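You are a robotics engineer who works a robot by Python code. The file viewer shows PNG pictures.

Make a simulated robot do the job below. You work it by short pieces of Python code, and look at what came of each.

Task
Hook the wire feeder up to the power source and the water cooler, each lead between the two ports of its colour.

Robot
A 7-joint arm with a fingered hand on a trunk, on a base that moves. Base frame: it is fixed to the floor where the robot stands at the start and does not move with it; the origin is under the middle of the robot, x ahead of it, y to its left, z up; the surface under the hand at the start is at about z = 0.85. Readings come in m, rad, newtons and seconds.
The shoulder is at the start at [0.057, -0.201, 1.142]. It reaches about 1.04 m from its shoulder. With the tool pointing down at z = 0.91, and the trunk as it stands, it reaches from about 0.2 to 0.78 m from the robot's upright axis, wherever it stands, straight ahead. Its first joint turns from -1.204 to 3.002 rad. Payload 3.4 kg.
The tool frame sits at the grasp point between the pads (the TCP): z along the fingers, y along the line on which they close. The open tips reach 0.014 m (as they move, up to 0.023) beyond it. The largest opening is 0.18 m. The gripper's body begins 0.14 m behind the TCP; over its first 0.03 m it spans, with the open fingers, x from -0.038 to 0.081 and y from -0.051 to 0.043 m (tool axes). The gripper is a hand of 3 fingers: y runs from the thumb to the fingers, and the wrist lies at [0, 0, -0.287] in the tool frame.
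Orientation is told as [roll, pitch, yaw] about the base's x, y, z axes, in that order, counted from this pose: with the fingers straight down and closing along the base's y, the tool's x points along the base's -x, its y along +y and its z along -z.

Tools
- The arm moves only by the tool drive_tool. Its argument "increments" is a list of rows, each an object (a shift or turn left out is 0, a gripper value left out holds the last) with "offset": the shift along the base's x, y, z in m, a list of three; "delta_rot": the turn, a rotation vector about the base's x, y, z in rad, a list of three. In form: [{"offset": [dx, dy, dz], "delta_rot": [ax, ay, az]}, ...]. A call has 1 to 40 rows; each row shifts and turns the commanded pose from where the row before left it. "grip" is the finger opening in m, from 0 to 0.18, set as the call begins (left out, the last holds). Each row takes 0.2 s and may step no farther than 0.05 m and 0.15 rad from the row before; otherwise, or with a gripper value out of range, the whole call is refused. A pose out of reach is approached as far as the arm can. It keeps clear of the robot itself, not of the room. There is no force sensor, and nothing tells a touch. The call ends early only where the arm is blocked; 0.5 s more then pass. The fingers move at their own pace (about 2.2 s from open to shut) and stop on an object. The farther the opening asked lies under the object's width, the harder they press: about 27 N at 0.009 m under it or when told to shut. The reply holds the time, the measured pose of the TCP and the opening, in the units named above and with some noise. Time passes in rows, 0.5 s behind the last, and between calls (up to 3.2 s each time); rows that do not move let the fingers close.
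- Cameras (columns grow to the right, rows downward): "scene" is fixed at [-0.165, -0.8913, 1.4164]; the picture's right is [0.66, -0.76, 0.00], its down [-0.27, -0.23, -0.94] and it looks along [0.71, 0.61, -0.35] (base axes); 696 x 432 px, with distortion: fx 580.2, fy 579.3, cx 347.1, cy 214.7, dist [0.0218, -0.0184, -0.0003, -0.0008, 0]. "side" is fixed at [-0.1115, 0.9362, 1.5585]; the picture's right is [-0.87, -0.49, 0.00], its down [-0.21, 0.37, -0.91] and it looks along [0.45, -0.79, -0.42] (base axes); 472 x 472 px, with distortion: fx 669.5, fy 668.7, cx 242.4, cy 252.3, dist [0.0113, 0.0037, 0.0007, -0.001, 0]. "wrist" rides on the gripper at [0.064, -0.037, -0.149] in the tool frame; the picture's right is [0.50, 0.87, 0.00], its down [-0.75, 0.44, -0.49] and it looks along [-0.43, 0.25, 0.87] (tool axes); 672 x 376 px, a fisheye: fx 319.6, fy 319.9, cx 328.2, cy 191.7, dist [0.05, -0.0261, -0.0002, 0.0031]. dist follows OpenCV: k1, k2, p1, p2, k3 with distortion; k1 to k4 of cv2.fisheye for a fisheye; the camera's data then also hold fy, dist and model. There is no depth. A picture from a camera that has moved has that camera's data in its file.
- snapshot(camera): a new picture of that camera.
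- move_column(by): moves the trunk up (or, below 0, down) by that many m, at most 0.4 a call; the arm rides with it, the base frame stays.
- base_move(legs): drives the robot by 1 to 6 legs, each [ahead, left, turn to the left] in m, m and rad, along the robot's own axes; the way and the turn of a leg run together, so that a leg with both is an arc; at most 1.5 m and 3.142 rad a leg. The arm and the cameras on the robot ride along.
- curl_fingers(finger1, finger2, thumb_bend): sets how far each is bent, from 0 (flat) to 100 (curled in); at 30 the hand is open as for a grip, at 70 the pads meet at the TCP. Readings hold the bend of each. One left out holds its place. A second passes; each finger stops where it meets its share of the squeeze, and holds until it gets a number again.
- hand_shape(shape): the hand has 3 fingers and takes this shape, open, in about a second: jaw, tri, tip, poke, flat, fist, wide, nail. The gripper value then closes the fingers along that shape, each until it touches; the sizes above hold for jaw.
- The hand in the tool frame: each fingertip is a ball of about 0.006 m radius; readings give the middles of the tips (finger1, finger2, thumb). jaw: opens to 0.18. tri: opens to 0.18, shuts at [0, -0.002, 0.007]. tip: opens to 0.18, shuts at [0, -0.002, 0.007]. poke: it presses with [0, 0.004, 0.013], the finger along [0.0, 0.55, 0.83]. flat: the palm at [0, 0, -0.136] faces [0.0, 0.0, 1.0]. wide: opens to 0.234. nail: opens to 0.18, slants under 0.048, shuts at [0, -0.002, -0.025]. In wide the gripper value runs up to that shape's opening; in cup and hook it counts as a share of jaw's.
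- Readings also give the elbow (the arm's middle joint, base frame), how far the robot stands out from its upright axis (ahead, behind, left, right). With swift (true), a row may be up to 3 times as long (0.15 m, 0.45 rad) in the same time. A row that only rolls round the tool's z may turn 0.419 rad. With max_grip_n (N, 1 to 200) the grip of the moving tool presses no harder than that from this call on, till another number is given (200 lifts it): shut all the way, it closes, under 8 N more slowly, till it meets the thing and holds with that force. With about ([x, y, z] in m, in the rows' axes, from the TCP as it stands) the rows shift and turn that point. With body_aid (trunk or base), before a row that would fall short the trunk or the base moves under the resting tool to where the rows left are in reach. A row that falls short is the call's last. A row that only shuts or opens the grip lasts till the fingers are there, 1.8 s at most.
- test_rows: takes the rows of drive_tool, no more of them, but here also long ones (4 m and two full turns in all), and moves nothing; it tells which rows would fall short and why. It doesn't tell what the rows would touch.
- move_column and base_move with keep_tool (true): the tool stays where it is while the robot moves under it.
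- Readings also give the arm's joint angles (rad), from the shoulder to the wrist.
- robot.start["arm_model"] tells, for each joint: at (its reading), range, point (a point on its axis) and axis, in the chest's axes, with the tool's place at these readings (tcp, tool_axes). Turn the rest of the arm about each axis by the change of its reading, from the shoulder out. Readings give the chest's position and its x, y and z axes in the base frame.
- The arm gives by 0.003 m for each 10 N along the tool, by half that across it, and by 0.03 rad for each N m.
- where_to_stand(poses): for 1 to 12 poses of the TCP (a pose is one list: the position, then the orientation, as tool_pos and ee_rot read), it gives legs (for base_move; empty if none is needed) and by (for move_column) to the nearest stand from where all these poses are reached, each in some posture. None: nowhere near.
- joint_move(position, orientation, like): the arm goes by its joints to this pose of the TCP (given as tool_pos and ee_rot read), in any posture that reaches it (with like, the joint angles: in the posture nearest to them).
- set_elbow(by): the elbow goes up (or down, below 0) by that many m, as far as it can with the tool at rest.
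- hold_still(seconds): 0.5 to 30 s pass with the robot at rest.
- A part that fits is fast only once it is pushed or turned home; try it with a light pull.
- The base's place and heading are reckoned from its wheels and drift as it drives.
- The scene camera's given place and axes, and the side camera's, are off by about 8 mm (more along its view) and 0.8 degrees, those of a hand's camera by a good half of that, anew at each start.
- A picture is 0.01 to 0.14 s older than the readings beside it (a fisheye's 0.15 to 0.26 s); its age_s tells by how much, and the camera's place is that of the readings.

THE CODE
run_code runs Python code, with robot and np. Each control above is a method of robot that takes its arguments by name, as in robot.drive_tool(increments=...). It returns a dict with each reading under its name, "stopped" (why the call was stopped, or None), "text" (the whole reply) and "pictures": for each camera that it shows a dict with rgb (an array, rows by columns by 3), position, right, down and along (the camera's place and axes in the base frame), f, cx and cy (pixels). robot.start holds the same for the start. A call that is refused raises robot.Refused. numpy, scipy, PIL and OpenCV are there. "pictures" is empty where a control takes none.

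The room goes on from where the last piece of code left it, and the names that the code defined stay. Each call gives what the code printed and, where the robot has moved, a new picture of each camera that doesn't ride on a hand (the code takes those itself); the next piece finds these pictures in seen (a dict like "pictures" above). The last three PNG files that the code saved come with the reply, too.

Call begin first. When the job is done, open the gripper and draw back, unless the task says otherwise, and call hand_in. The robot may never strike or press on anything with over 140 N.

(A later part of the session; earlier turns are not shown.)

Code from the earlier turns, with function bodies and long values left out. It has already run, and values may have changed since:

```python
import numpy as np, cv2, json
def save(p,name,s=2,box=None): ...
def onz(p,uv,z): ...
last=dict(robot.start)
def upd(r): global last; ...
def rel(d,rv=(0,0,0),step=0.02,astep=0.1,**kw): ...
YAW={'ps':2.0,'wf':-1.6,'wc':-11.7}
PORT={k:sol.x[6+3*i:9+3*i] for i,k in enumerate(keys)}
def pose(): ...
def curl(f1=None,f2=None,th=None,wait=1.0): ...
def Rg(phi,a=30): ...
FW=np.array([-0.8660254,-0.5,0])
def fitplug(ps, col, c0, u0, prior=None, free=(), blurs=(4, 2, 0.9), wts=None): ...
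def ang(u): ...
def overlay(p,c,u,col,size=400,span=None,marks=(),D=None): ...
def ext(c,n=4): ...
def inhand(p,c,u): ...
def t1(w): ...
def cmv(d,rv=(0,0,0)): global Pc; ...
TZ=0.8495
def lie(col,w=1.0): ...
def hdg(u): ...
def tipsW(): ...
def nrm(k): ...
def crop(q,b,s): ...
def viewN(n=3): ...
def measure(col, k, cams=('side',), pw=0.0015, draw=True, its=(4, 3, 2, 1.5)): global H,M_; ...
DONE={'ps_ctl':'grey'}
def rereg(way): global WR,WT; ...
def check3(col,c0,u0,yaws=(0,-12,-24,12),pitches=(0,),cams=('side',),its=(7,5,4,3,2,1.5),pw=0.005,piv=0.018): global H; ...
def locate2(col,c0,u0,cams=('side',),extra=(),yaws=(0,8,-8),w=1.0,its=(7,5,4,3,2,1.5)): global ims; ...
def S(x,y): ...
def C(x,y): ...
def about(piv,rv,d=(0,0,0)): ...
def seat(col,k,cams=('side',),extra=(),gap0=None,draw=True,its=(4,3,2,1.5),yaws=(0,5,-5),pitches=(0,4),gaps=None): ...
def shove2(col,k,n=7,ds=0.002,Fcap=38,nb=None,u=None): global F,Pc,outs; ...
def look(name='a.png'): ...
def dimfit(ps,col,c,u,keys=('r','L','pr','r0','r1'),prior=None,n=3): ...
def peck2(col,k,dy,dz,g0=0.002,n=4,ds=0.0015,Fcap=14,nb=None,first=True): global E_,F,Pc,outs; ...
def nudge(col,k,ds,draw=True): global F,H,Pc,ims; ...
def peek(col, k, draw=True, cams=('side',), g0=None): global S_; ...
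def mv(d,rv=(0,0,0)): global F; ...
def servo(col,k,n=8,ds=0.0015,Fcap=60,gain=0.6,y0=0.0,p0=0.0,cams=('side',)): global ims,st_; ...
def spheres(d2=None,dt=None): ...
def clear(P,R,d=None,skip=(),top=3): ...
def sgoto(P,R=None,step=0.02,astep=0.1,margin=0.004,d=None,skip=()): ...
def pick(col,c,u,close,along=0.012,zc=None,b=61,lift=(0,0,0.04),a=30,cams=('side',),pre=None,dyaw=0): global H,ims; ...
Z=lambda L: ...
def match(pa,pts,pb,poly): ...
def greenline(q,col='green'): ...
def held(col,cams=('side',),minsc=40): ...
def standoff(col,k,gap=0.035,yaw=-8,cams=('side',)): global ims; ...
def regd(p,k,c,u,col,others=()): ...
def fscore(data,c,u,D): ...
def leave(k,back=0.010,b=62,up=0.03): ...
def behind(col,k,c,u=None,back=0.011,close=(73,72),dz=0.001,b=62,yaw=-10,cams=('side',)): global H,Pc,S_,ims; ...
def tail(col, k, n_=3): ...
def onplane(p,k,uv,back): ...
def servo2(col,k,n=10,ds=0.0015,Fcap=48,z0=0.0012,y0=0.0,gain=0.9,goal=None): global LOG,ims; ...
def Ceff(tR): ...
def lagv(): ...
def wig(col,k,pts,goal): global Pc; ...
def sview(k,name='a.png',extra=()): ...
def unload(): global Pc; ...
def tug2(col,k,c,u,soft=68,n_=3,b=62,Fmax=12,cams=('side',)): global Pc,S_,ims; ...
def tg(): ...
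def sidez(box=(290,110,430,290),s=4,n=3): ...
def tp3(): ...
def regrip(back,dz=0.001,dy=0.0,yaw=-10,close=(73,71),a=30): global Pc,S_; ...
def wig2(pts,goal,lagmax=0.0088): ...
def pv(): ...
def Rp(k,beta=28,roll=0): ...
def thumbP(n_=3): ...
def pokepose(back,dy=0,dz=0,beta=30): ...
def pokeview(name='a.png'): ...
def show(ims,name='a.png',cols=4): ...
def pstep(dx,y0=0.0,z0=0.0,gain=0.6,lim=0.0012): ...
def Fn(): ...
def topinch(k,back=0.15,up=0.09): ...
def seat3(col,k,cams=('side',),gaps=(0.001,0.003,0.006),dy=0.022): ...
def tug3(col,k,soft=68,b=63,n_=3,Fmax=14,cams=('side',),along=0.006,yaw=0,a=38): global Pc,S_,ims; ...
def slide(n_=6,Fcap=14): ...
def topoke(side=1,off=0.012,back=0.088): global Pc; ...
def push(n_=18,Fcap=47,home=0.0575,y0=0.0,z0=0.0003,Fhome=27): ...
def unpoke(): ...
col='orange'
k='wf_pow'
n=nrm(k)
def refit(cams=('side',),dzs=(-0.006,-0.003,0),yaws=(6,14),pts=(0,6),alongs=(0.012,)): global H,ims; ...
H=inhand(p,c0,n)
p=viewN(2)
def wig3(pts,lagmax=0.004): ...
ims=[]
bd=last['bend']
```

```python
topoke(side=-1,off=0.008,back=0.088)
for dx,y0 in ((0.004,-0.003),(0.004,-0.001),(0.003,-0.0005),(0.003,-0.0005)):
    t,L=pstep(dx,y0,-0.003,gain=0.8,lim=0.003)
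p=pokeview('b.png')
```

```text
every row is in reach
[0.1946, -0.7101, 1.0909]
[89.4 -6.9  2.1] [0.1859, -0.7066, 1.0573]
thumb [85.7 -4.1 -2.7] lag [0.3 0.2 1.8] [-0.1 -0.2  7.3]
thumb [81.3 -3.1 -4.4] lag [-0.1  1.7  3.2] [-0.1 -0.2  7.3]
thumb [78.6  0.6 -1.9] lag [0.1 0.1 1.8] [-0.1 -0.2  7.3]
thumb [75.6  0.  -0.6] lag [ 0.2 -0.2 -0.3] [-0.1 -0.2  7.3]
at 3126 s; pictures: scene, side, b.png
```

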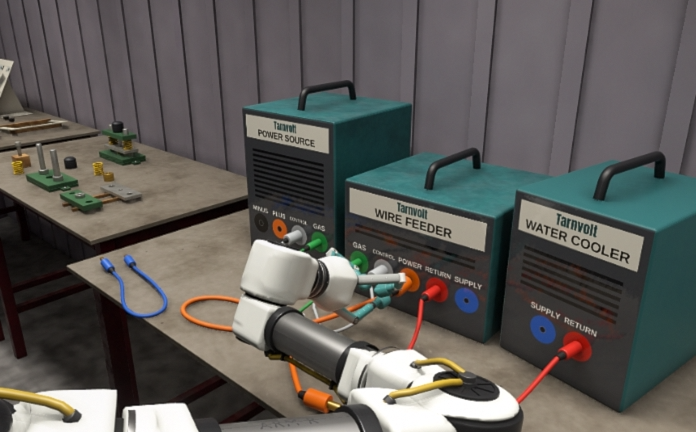

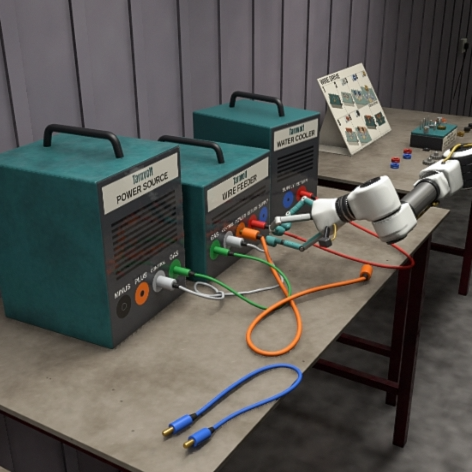

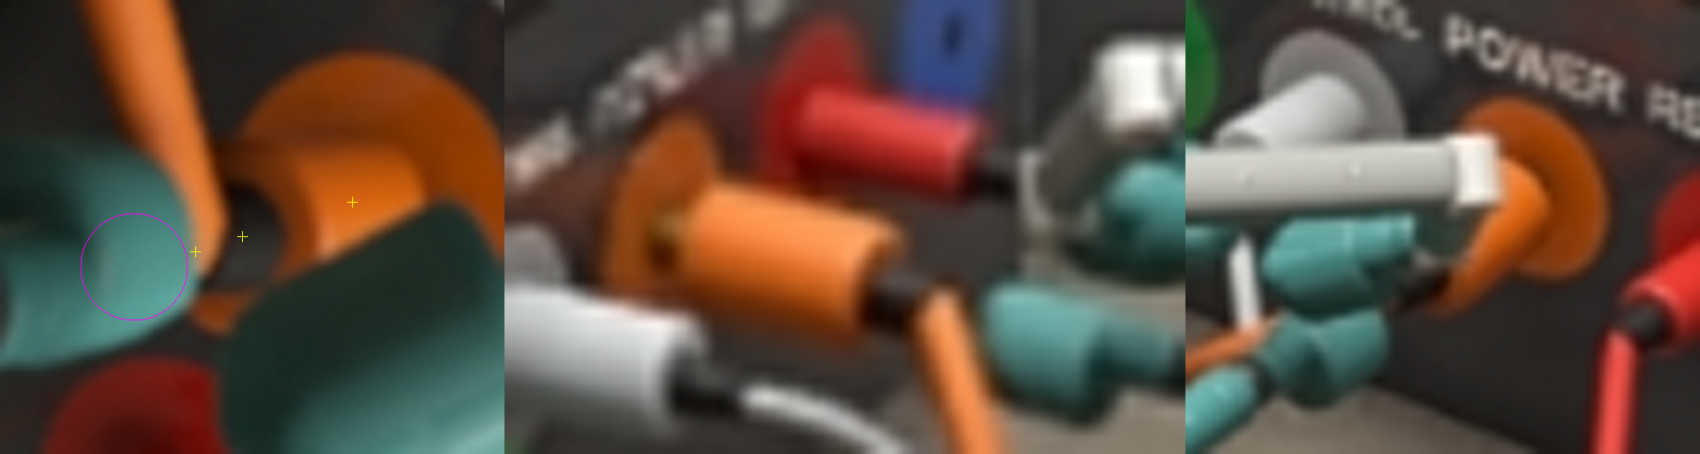

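```python
for i in range(3): t,L=pstep(0.002,0,-0.001)
t,f=push(n_=20,Fcap=44,home=0.0575); p=pokeview('b.png')
```

```text
thumb [74.5 -0.2 -2.1] lag [1.1 0.1 0.9] [-0.1 -0.2  7.3]
thumb [73.4 -0.7 -2. ] lag [2.  0.7 1.4] [-0.1 -0.2  7.3]
thumb [70.8  0.2 -0.8] lag [1.3 0.2 0.9] [-0.1 -0.2  7.3]
thumb [70.   2.  -1.9] lag [ 2.2 -1.6  1.1] [ 0.  -1.4  8.1]
   F 11
thumb [69.  -0.3  0.4] lag [ 2.7 -0.6  2.1] [0.  0.4 7.1]
   F 14
thumb [67.3 -0.3  1.5] lag [ 2.4 -0.3  0.9] [0.  0.4 7.1]
   F 12
thumb [66.4 -0.4  1.3] lag [ 4.  -0.3  0.6] [-0.2  1.   7.8]
   F 18
thumb [67.4 -0.1 -0.4] lag [ 5.3 -0.8  0.8] [-0.7 -0.4  7.3]
   F 23
thumb [64.9  0.6 -0.2] lag [ 5.2 -0.6  0.5] [ 0.2 -0.4  8.3]
   F 23
thumb [64.7  0.4 -0.6] lag [ 6.5 -1.2  1.1] [-0.3 -0.5  8.4]
   F 29
thumb [63.8  0.6 -0.5] lag [ 6.9 -2.   2.4] [-0.6  0.2  7.7]
   F 32
thumb [64.1  0.9  1.9] lag [ 7.7 -2.6  0.3] [-0.6 -0.5  7. ]
   F 33
thumb [61.1  1.7  0.8] lag [ 7.3 -2.6  1.9] [0.8 1.3 7.2]
   F 33
thumb [62.4  1.4  1.9] lag [ 9.6 -4.2 -0.4] [-0.1  0.3  7.2]
   F 40
thumb [60.5  1.9 -1.1] lag [10.2 -5.3  1.2] [0.1 0.4 8.3]
   F 45
wf_sup [ 0.6 -0.9] 38
at 3143 s; pictures: scene, side, b.png
```

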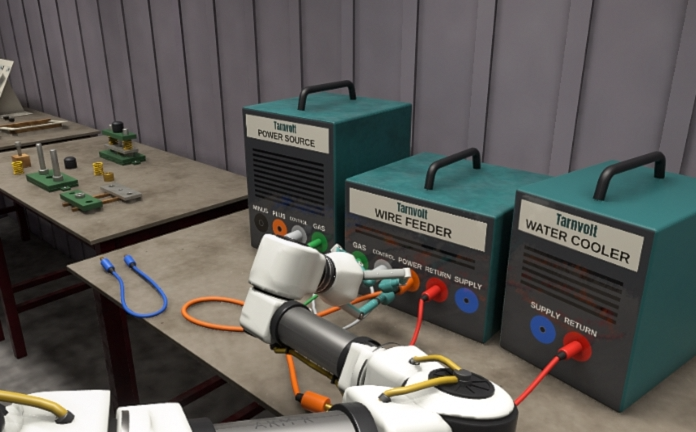

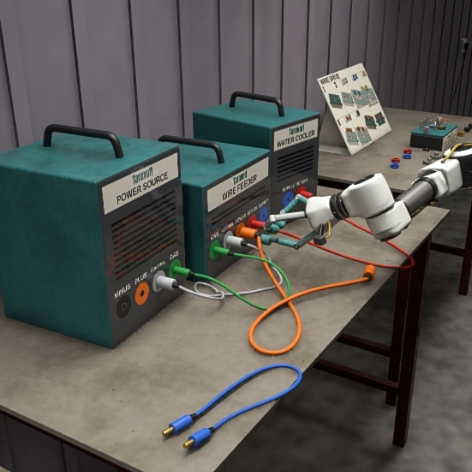

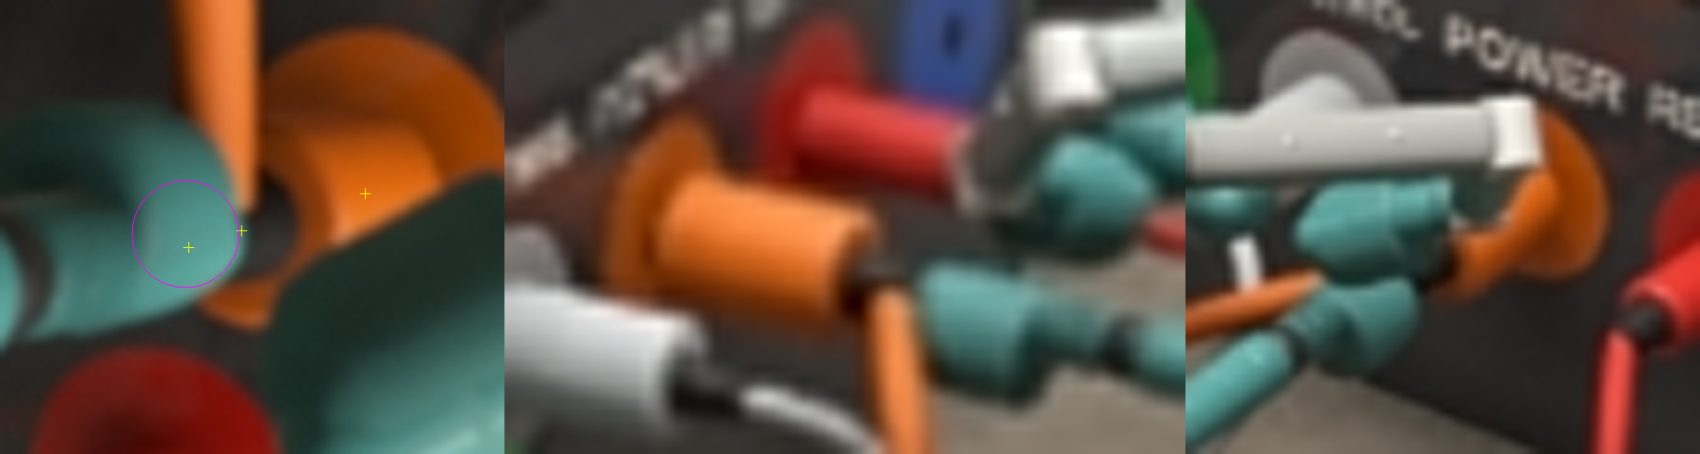

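```python
def pw(pts,Fcap=50):
    nn=nrm(k); lf=np.cross([0,0,1.],nn); f=Fn()
    for dx,dy,dz in pts:
        if f>Fcap-4: dx=min(dx,0)
        cmv(nn*dx+lf*dy+np.array([0,0,dz])); upd(robot.hold_still(seconds=0.5)); L=lagv(); L=np.array([L@nn,L@lf,L[2]]); t=thumbP(); f=Fn()
        print('thumb',(t*1e3).round(1),'lag',(L*1e3).round(1),(np.array(last['fingertips'][2])*1e3).round(1),'F',round(f))
        if abs(t[1:]).max()>0.005: break
    return t,f
t,f=pw([(0,0.0015,0),(0,0.0015,0),(0.001,0.001,0.0005),(0.001,0,0.0005),(0.001,0,0)]); p=pokeview('b.png')
```

```text
thumb [61.   0.7  0.1] lag [ 9.2 -3.5 -0.2] [-0.7 -0.5  7. ] F 38
thumb [56.7  2.3 -0.5] lag [ 6.4 -2.6  0.6] [0.3 0.4 8.3] F 28
thumb [56.9  1.4 -1.1] lag [ 6.  -1.   2.3] [-0.1  0.1  6.6] F 28
thumb [56.2  2.6 -0.1] lag [ 7.2 -1.7  0.9] [ 0.4 -0.2  7.8] F 31
thumb [56.2  2.7 -0. ] lag [ 8.1 -1.9  0.8] [ 0.4 -0.2  7.8] F 35
wf_sup [0.6 0.2] 38
at 3149 s; pictures: scene, side, b.png
```

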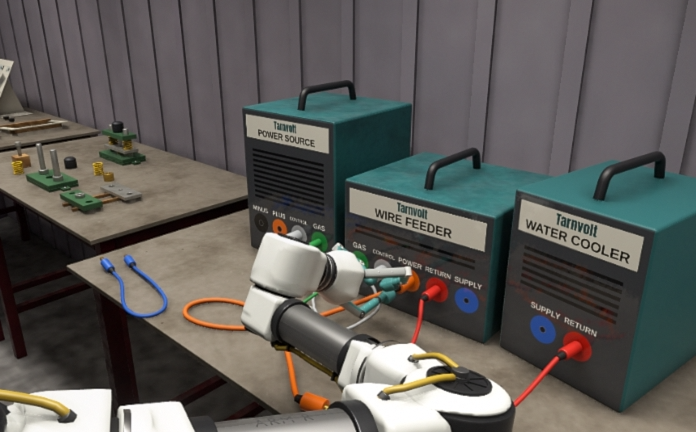

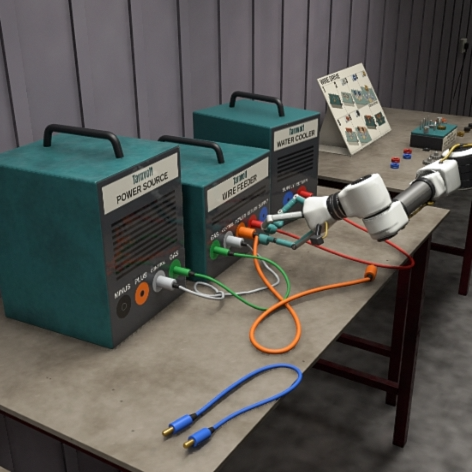

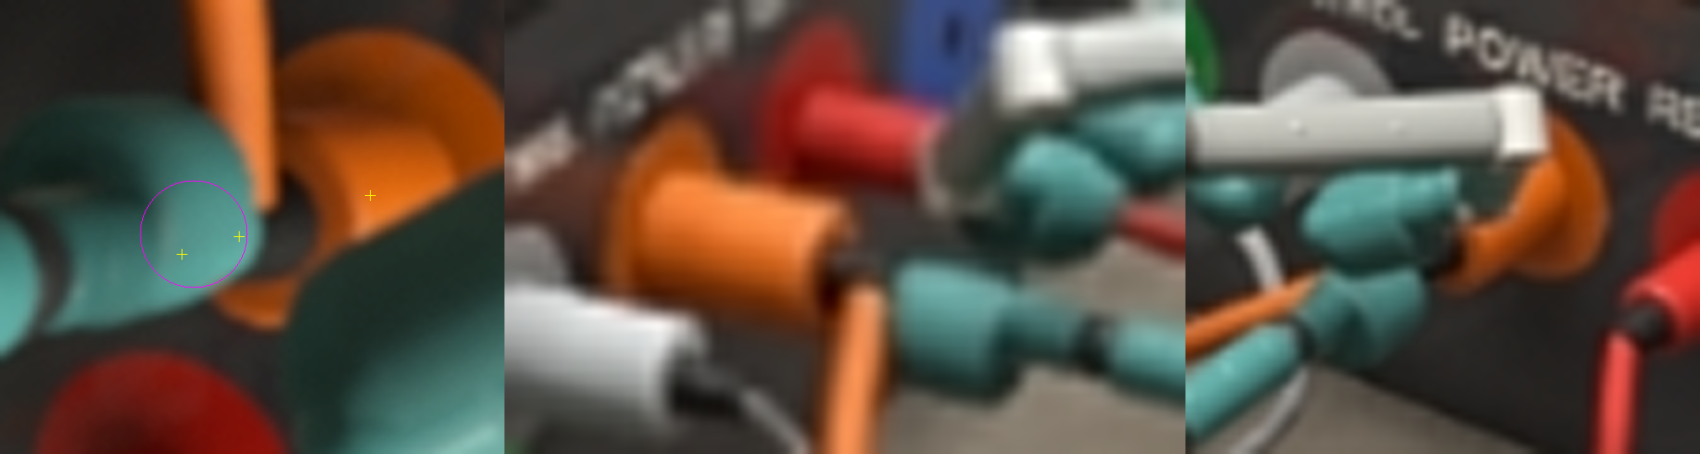

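```python
t,f=pw([(0.001,0.0005,0),(0.001,0,0)])
unpoke(); c,u,g=seat3(col,k)
```

```text
thumb [56.8  1.6 -0.5] lag [ 9.2 -1.4  1.2] [-0.8 -0.6  7.4] F 40
thumb [58.   2.6 -0.6] lag [11.5 -2.   1.9] [-0.4  0.   7.1] F 51
fingers [100.0, 60.0, 60.0] (np.float64(51.1), [[-25, 14, 7], [1, -30, 8]]) [0.1971, -0.6703, 1.2562]
wf_pow body to face 0.2 mm, yaw -1.2 pitch 4.5 score 82 [(81, np.float64(-0.0)), (78, np.float64(-0.1)), (82, np.float64(0.2)), (80, np.float64(0.0)), (76, np.float64(1.9)), (76, np.float64(2.3))] [([0.8, -0.7], 15), ([-0.3, 0.1], 0)]
at 3172 s; pictures: scene, side, a.png, b.png
```

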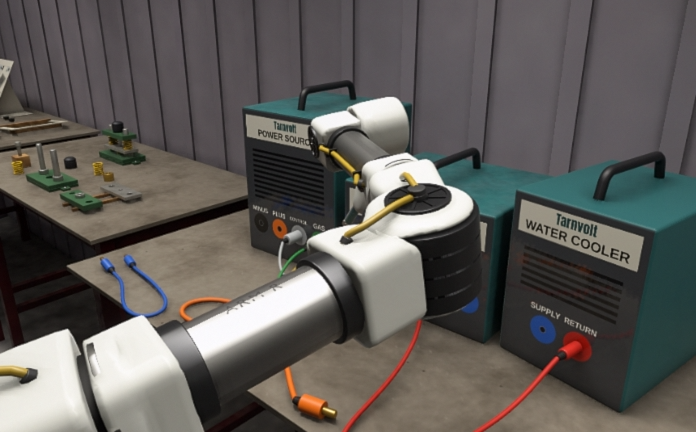

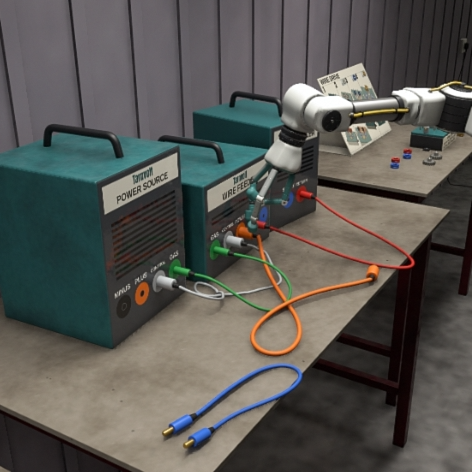

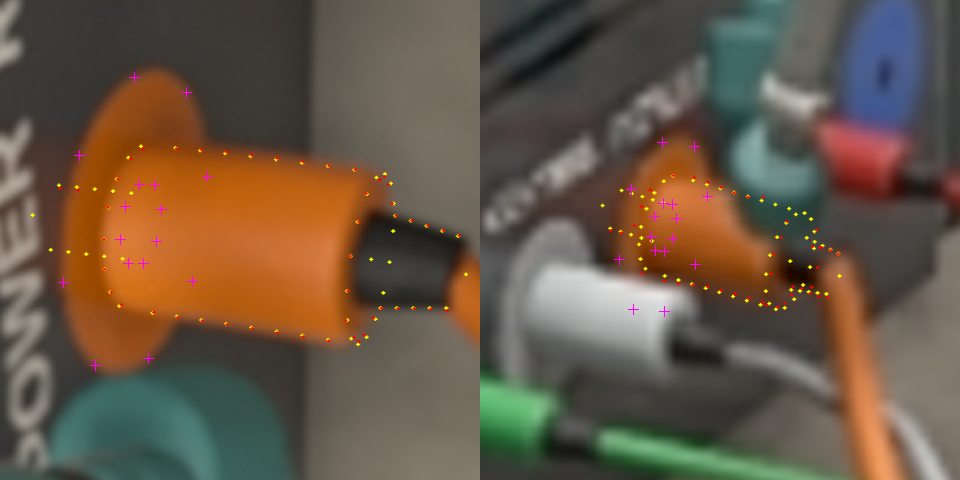

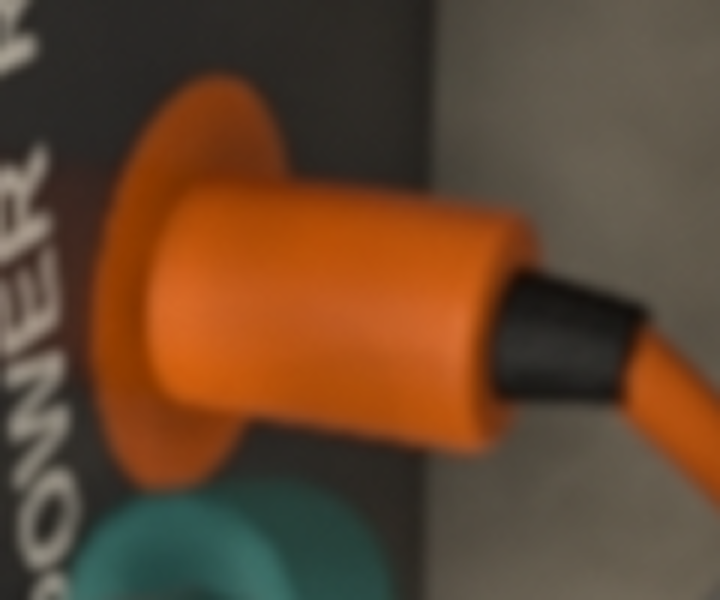

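```python
sgoto(PORT[k]-n*0.085+[0,0,0.05],Rg(YAW[k[:2]]+5,38),step=0.012)
g=tug3(col,k,soft=67,b=61,along=0.005,yaw=6,a=40); c,u,g=seat3(col,k); DONE[k]='orange'
```

```text
[(0.008, 'f2c', 'wf'), (0.0097, 'f2k', 'wf'), (0.0118, 'thc', 'wf_ret')]
[100.0, 64.0, 67.0] [[32.7, 17.6, -4.6], [31.0, -14.6, -3.0]]
short 0.0 yaw -0.4 pitch 1.1 sc 67 [0.0, -0.1, -0.1]
d [-2.3 -0.  -0.3] F [ 2. -0.  2.] [[-16, 11, 9], [0, -15, 7]] short 0.3 yaw -0.4 pitch 1.5 sc 65 [0.3, 0.3, 0.4]
[[34.7, 15.8, -4.4], [33.3, -14.5, -3.3]]
d [-1.8 -0.5 -0.3] F [2. 3. 3.] [[-17, 11, 8], [0, -15, 7]] short 0.6 yaw -0.4 pitch 0.8 sc 66 [0.4, 0.5, 0.6]
[[36.9, 17.0, -2.9], [35.2, -14.9, -3.6]]
d [-4.3  2.3 -3. ] F [ 20. -13.  21.] [[-19, 8, 9], [0, -9, 6]] short 0.6 yaw -1.0 pitch 0.8 sc 82 [0.8, 0.6, 0.7]
[[44.2, 11.1, -4.4], [34.2, -20.2, -1.5]]
leave [(0.0124, 'thc', 'wf_ret'), (0.0131, 'thk', 'wf_ret'), (0.0187, 'f2c', 'wf')]
wf_pow body to face 0.4 mm, yaw -1.6 pitch 3.8 score 83 [(83, np.float64(0.4)), (83, np.float64(0.4)), (81, np.float64(0.5)), (81, np.float64(0.5)), (72, np.float64(3.0)), (71, np.float64(3.3))] [([1.5, 0.0], 15), ([-0.3, 0.1], 0)]
at 3198 s; pictures: scene, side, c.png, a.png, b.png
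```

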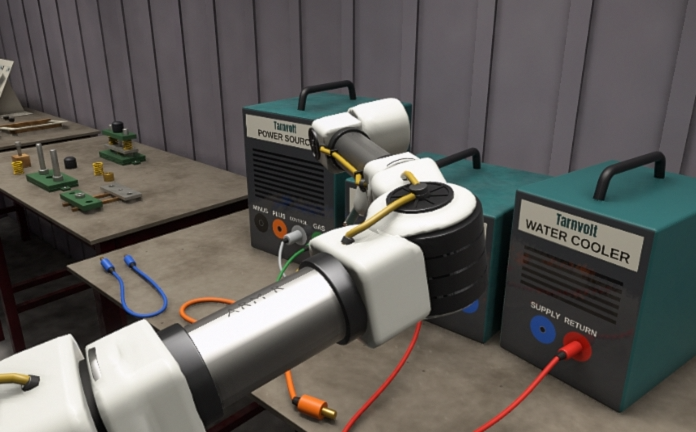

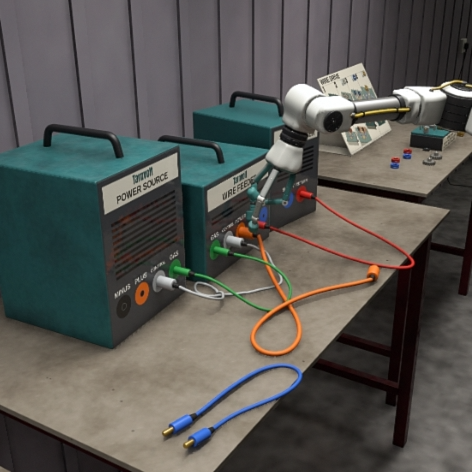

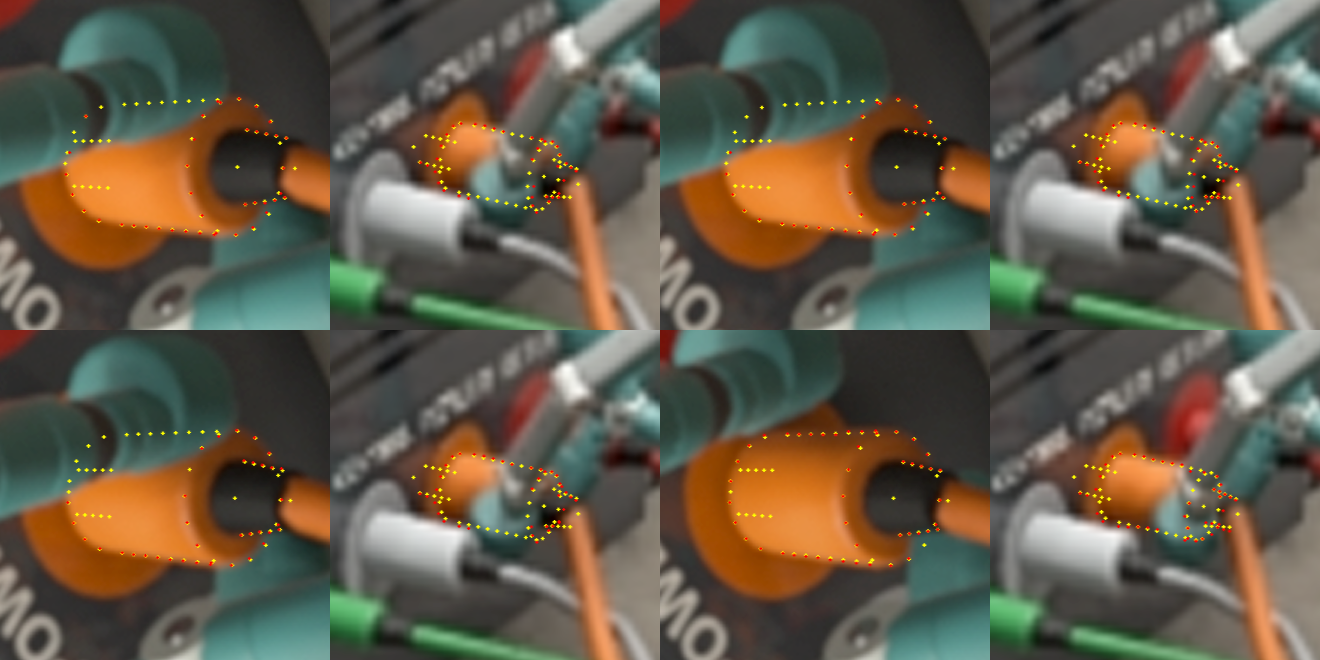

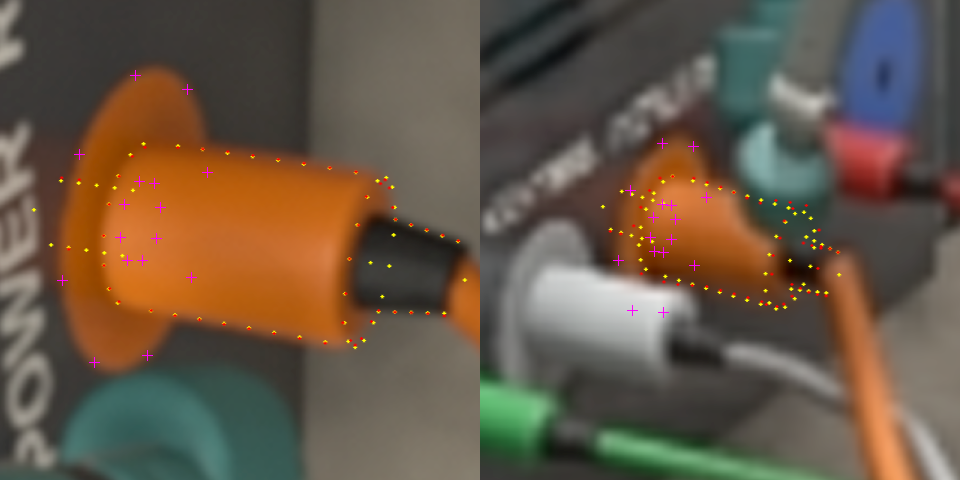

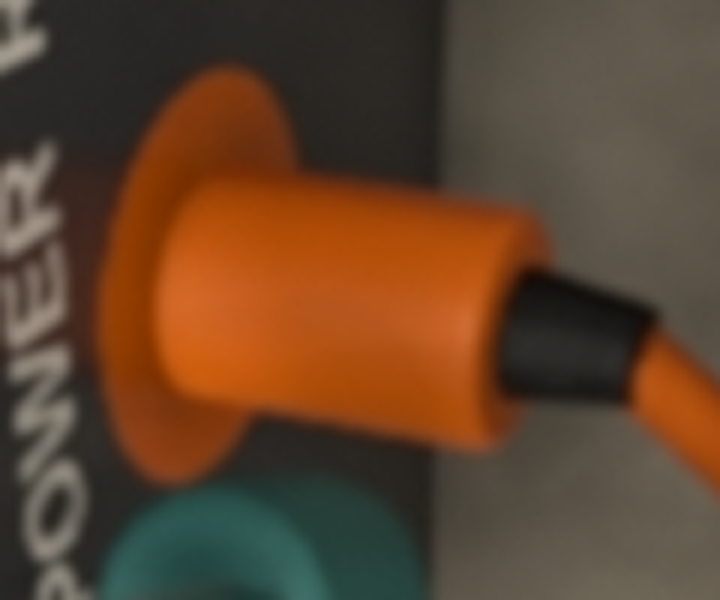

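```python
sgoto([0.48,-0.31,1.0],Rg(20,30),step=0.015); sgoto([0.45,-0.25,1.04],Rg(0,35),step=0.015)
r=robot.base_move(legs=[[0.0,0.29,0.0]],keep_tool=True); upd(r); print(r['stopped'],last['robot x, y, heading'],last['elbow'],last['joint angles'])
rereg([(np.array([0.52,y,1.0]),Rg(0,40)) for y in (-0.40,-0.1,0.04)])
```

```text
goto err [ 0.0018 -0.0008  0.0028] 0.004 None
None [-0.2062, -0.0418, 0.003] [0.0731, -0.5467, 1.2326] [2.138, 0.993, -1.768, 2.206, 1.281, -1.372, -0.833]
goto err [ 0.0031  0.0021 -0.001 ] 0.003 None
goto err [-0.0013 -0.0027  0.0004] 0.004 None
goto err [-0.0056  0.0011  0.0033] 0.011 None
rereg 5 ['ps_ctl', 'ps_plus', 'wf_pow', 'wf_sup'] [-2.5  2.6  0.   3.6] rms 0.51
at 3218 s; pictures: scene, side
```

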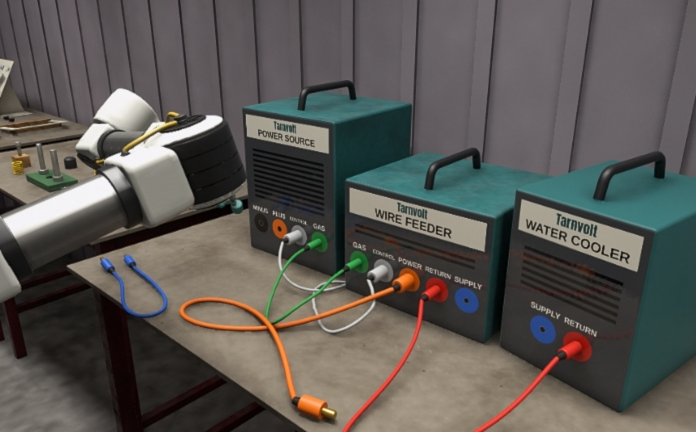

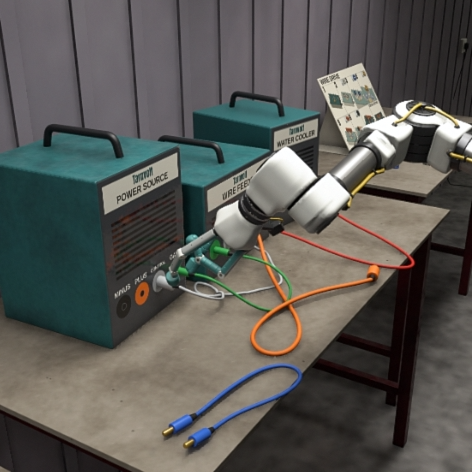

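```python
sc=ext('scene',3); c0=onz(sc,np.array([301.,403.]),TZ+0.0125); c1=onz(sc,np.array([335.,415.]),TZ+0.0125); print(c0,c1,hdg(c1-c0))
u0=(c1-c0)/np.linalg.norm(c1-c0); R_=Rg(hdg(u0)-8,30)
w=[(np.array([0.44,-0.15,1.05]),Rg(-20,32)),(c0+[0.015,-0.01,0.16],R_),(c0+[0.015,-0.01,0.075],R_),(c0+[0,-0.012,0.0],R_)]; print(t1(w))
for a in w[:3]: sgoto(*a,step=0.02)
curl(None,57,57,wait=0.5); p=viewN(3); c,u,_=fitplug([p],col,c0,u0,prior=lie(col,2)); print(c,ang(u),last['elbow'],last['joint angles']); show([overlay(p,c,u,col,500)],'a.png'); save(p,'b.png',1.5)
k='ps_plus'; n=nrm(k); lf=np.cross([0,0,1.],n)
```

```text
[ 0.3125 -0.3841  0.862 ] [ 0.3257 -0.4395  0.862 ] -76.60064908937612
every row is in reach
goto err [ 0.0035  0.0005 -0.0034] 0.003 None
goto err [ 0.0033 -0.0011  0.0005] 0.006 None
[ 0.3108 -0.3916  0.862 ] [-78.    4.6] [0.0831, -0.5307, 1.2635] [2.255, 0.911, -2.138, 2.185, 1.538, -1.759, 0.56]
at 3228 s; pictures: scene, side, a.png, b.png
```

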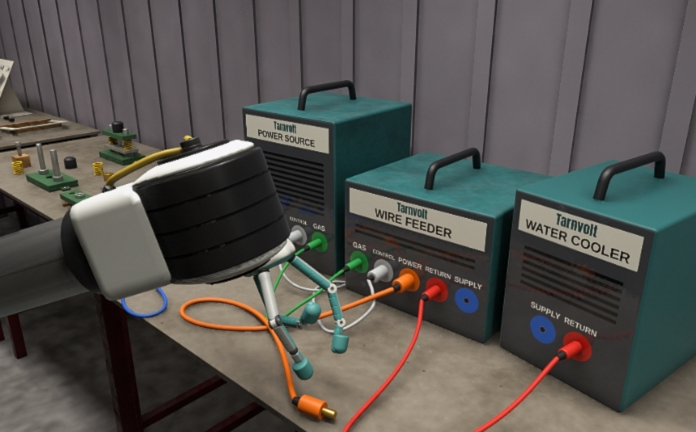

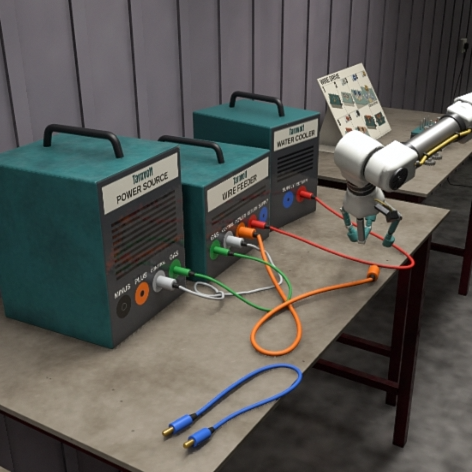

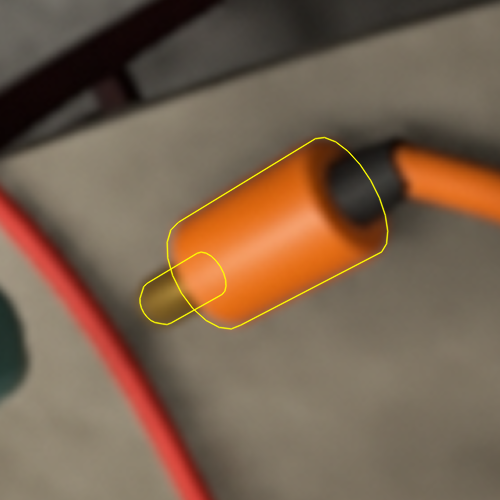

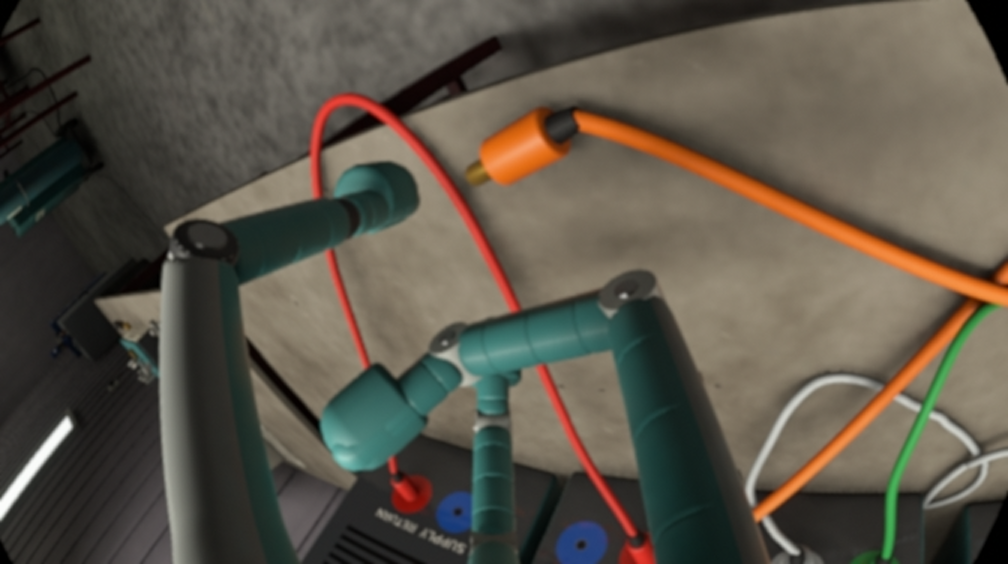

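```python
p,c,u=pick(col,c,u,(72,70),along=0.011,pre=(63,63),b=58,dyaw=-6,lift=(0.03,0.01,0.05),a=37,cams=('side','scene')); print(c,ang(u),H,tg())
```

```text
goto err [ 0.0017 -0.0002  0.0025] 0.008 None
near fit [ 1. -2.  0.] [-77.4   2.3]
tips [[0.3476, -0.4062, 0.8642], [0.2853, -0.4124, 0.8642]]
closed [[-15.0, 18.0, 9.0], [0.0, -9.0, 7.0]] [100.0, 63.0, 69.0]
mask fit [ 0.3455 -0.366   0.9195] [-81.8  -1.8]
0 0 62 [ 0.3459 -0.3649  0.9191] [-80.3  -3.7]
0 6 73 [ 0.346  -0.3668  0.9187] [-83.4   5.1]
0 -6 67 [ 0.3438 -0.3671  0.9213] [-75.9 -11.2]
score 73 c [ 0.346  -0.3668  0.9187] ang [-83.4   5.1] hand [  3.9   7.3 -15.8] [-0.742 -0.413  0.528] tips [[-15.0, 20.0, 9.0], [1.0, -7.0, 7.0]] [100.0, 62.0, 69.0]
along 0.0212
[ 0.346  -0.3668  0.9187] [-83.4   5.1] (array([ 0.0039,  0.0073, -0.0158]), array([-0.7424, -0.4129,  0.5275])) (np.float64(31.1), [[-15, 20, 9], [1, -7, 7]])
at 3243 s; pictures: scene, side, a.png, b.png
```

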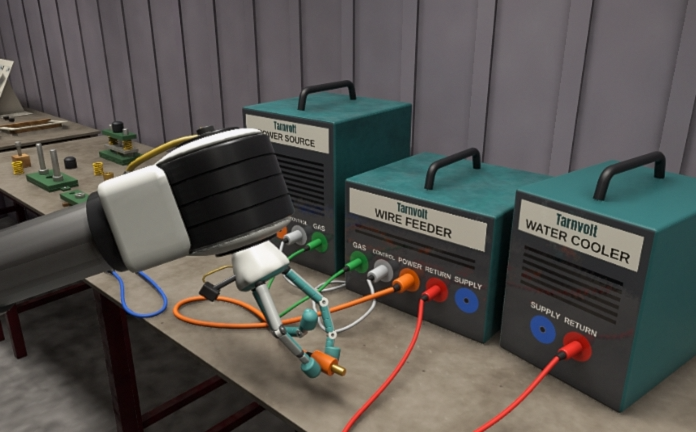

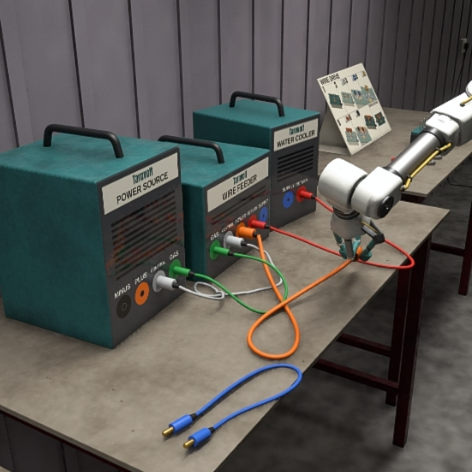

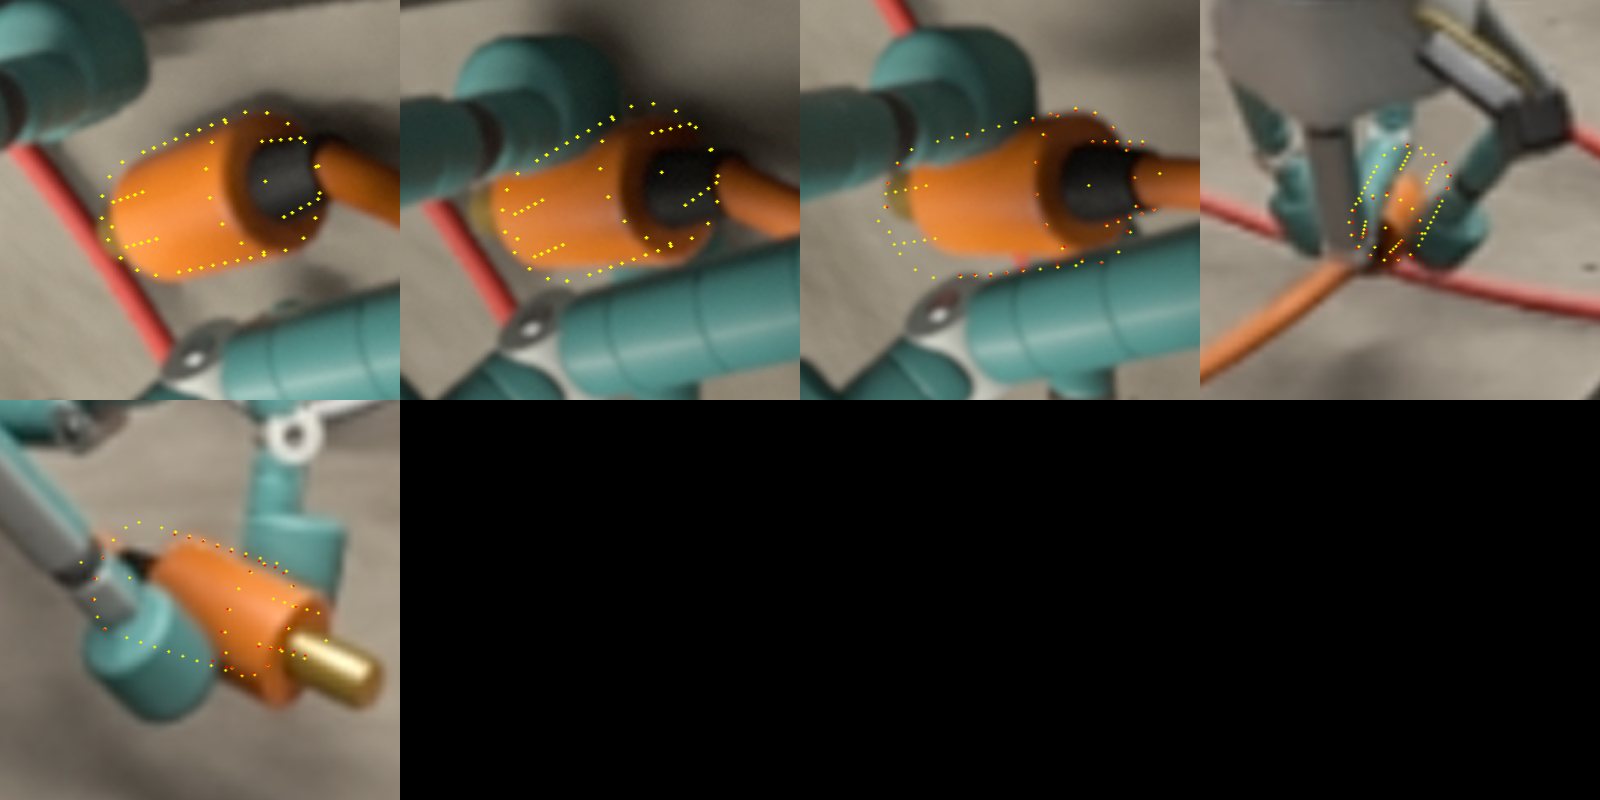

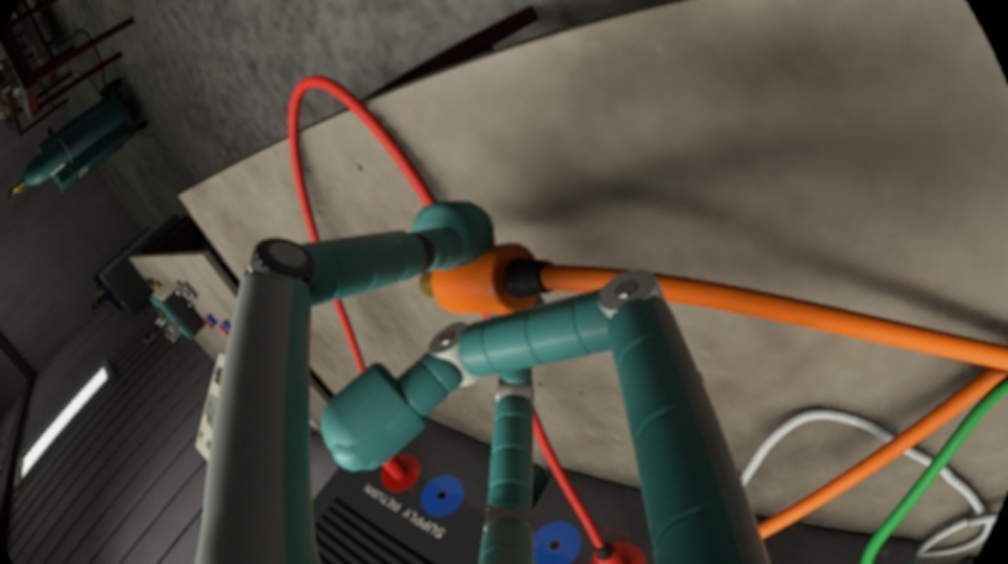

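```python
p,c,u=refit(cams=('scene',),dzs=(-0.002,0.002),yaws=(-6,2),pts=(0,-5),alongs=(0.005,0.010)); print(tg(),hdg(p['tR']@FW)); T=tipsW()[1:]-c; l_=np.cross([0,0,1.],u); print((np.c_[T@u,T@l_,T[:,2]]*1e3).round(1))
```

```text
59 [ 1.  11.   3.2] [-82.4  -0.4]
57 [-2.  15.1  6.6] [-82.1  -2.3]
57 [ 0.8 11.3  3.5] [-82.3  -0.4]
55 [ 1.5 10.3  2.6] [-81.7  -0.5]
48 [2.7 7.1 1.8] [-90.2   5.4]
(array([-0.0025,  0.0117, -0.001 ]), array([-0.704 , -0.3699,  0.6063]))
(np.float64(31.1), [[-15, 20, 9], [1, -7, 7]]) -84.34737442508278
[[ 12.1  13.1  -3.6]
 [  9.5 -17.9  -2.8]]
at 3243 s; pictures: scene, side, a.png
```

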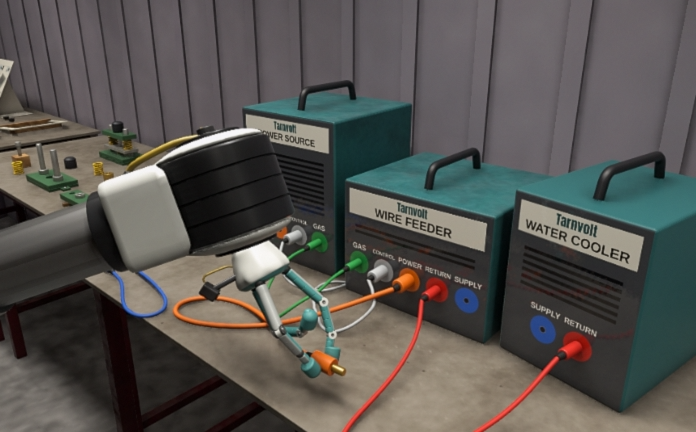

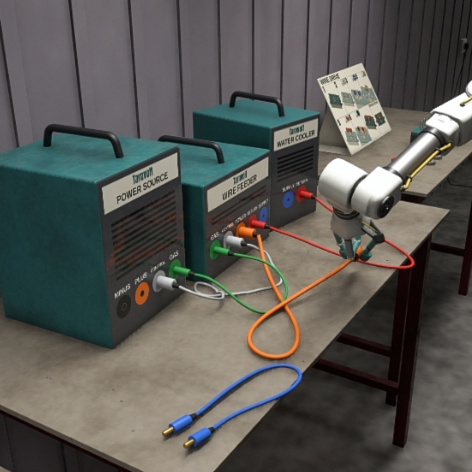

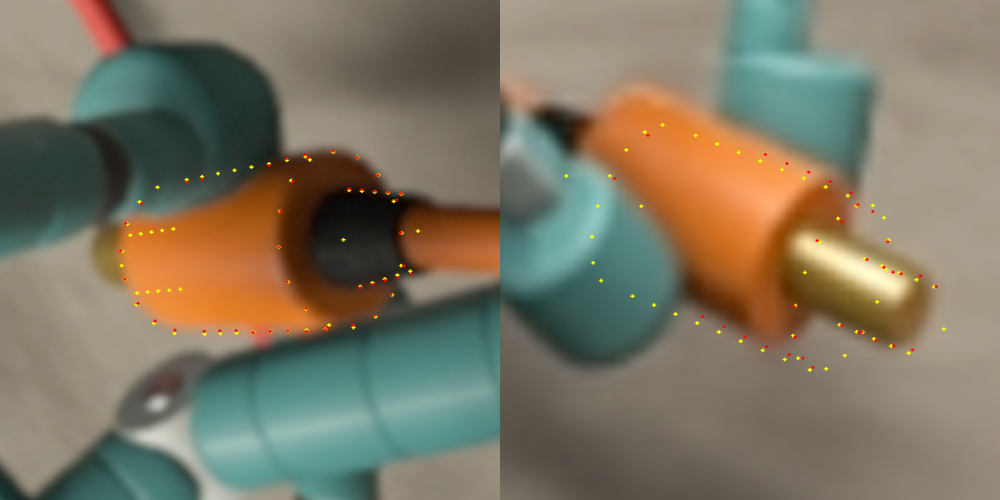

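```python
H=inhand(p,c,u); box=(180,170,440,420); out=[]
for P,R in (((0.38,-0.35,1.0),Rg(-70,36)),((0.45,-0.28,1.10),Rg(-50,36)),((0.49,-0.16,1.16),Rg(-25,36))):
    sgoto(P,R,step=0.012,astep=0.06); print(tg()); out.append(crop(ext('scene',1),(120,150,460,430),1.6))
show(out,'a.png',3)
```

```text
(np.float64(30.8), [[-16, 20, 10], [0, -6, 7]])
(np.float64(30.5), [[-16, 20, 10], [0, -5, 6]])
(np.float64(30.5), [[-16, 20, 10], [0, -5, 6]])
at 3252 s; pictures: scene, side, a.png
```

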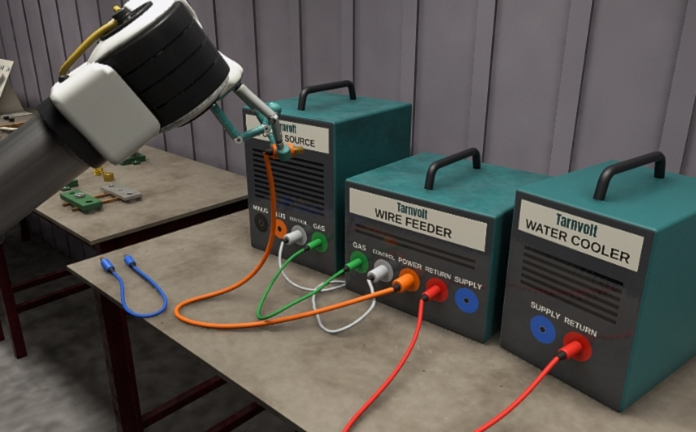

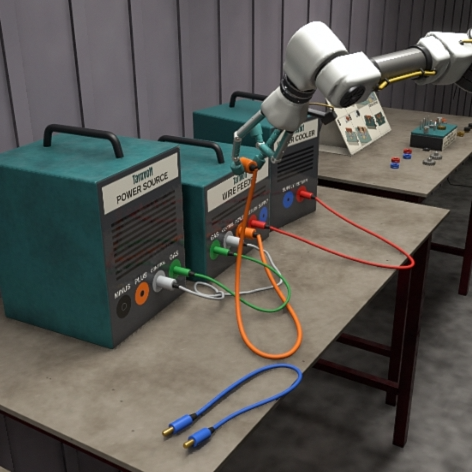

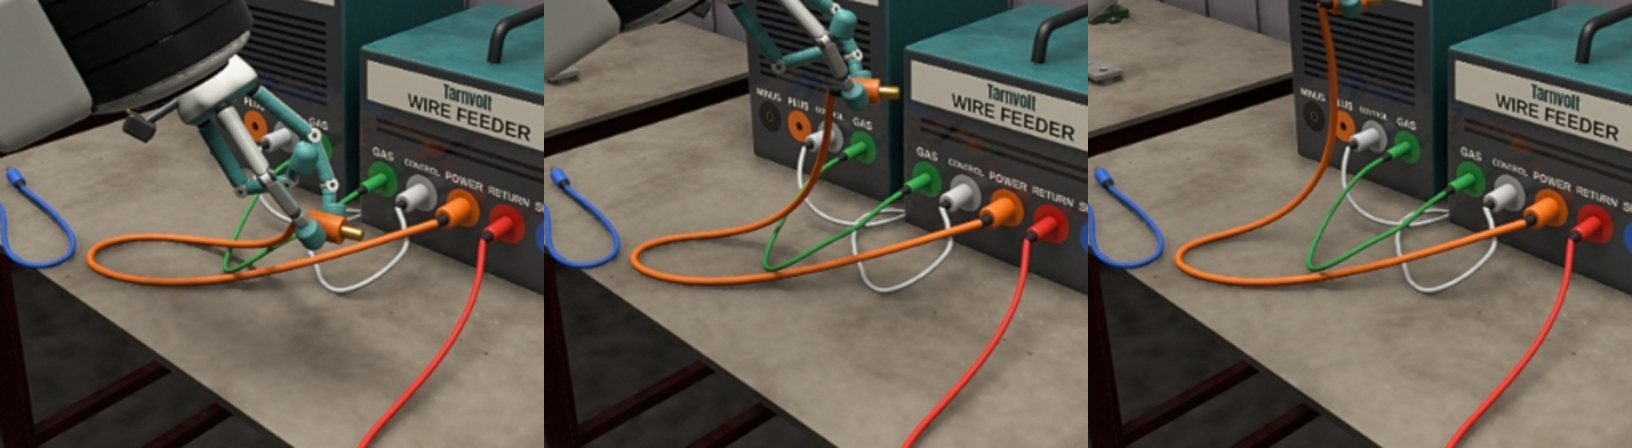

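```python
out=[]
w=[(np.array(P),R) for P,R in (((0.40,-0.17,1.28),Rg(-20,38)),((0.43,-0.10,1.17),Rg(-10,37)),((0.49,-0.02,1.03),Rg(-3,37)),((0.53,0.015,0.94),Rg(0,37)))]; print(t1(w))
for P,R in w:
    sgoto(P,R,step=0.012,astep=0.06); print(tg()); out.append(crop(ext('side',1),(130,200,400,440),2))
show(out,'a.png',2)
```

```text
every row is in reach
(np.float64(30.2), [[-15, 21, 10], [0, -5, 6]])
(np.float64(29.4), [[-15, 20, 10], [0, -5, 6]])
goto err [-0.0029  0.0011 -0.0007] 0.003 None
(np.float64(29.4), [[-15, 20, 10], [0, -5, 6]])
goto err [ 0.0023  0.0021 -0.0002] 0.005 None
(np.float64(31.8), [[-16, 22, 10], [0, -5, 6]])
at 3264 s; pictures: scene, side, a.png
```

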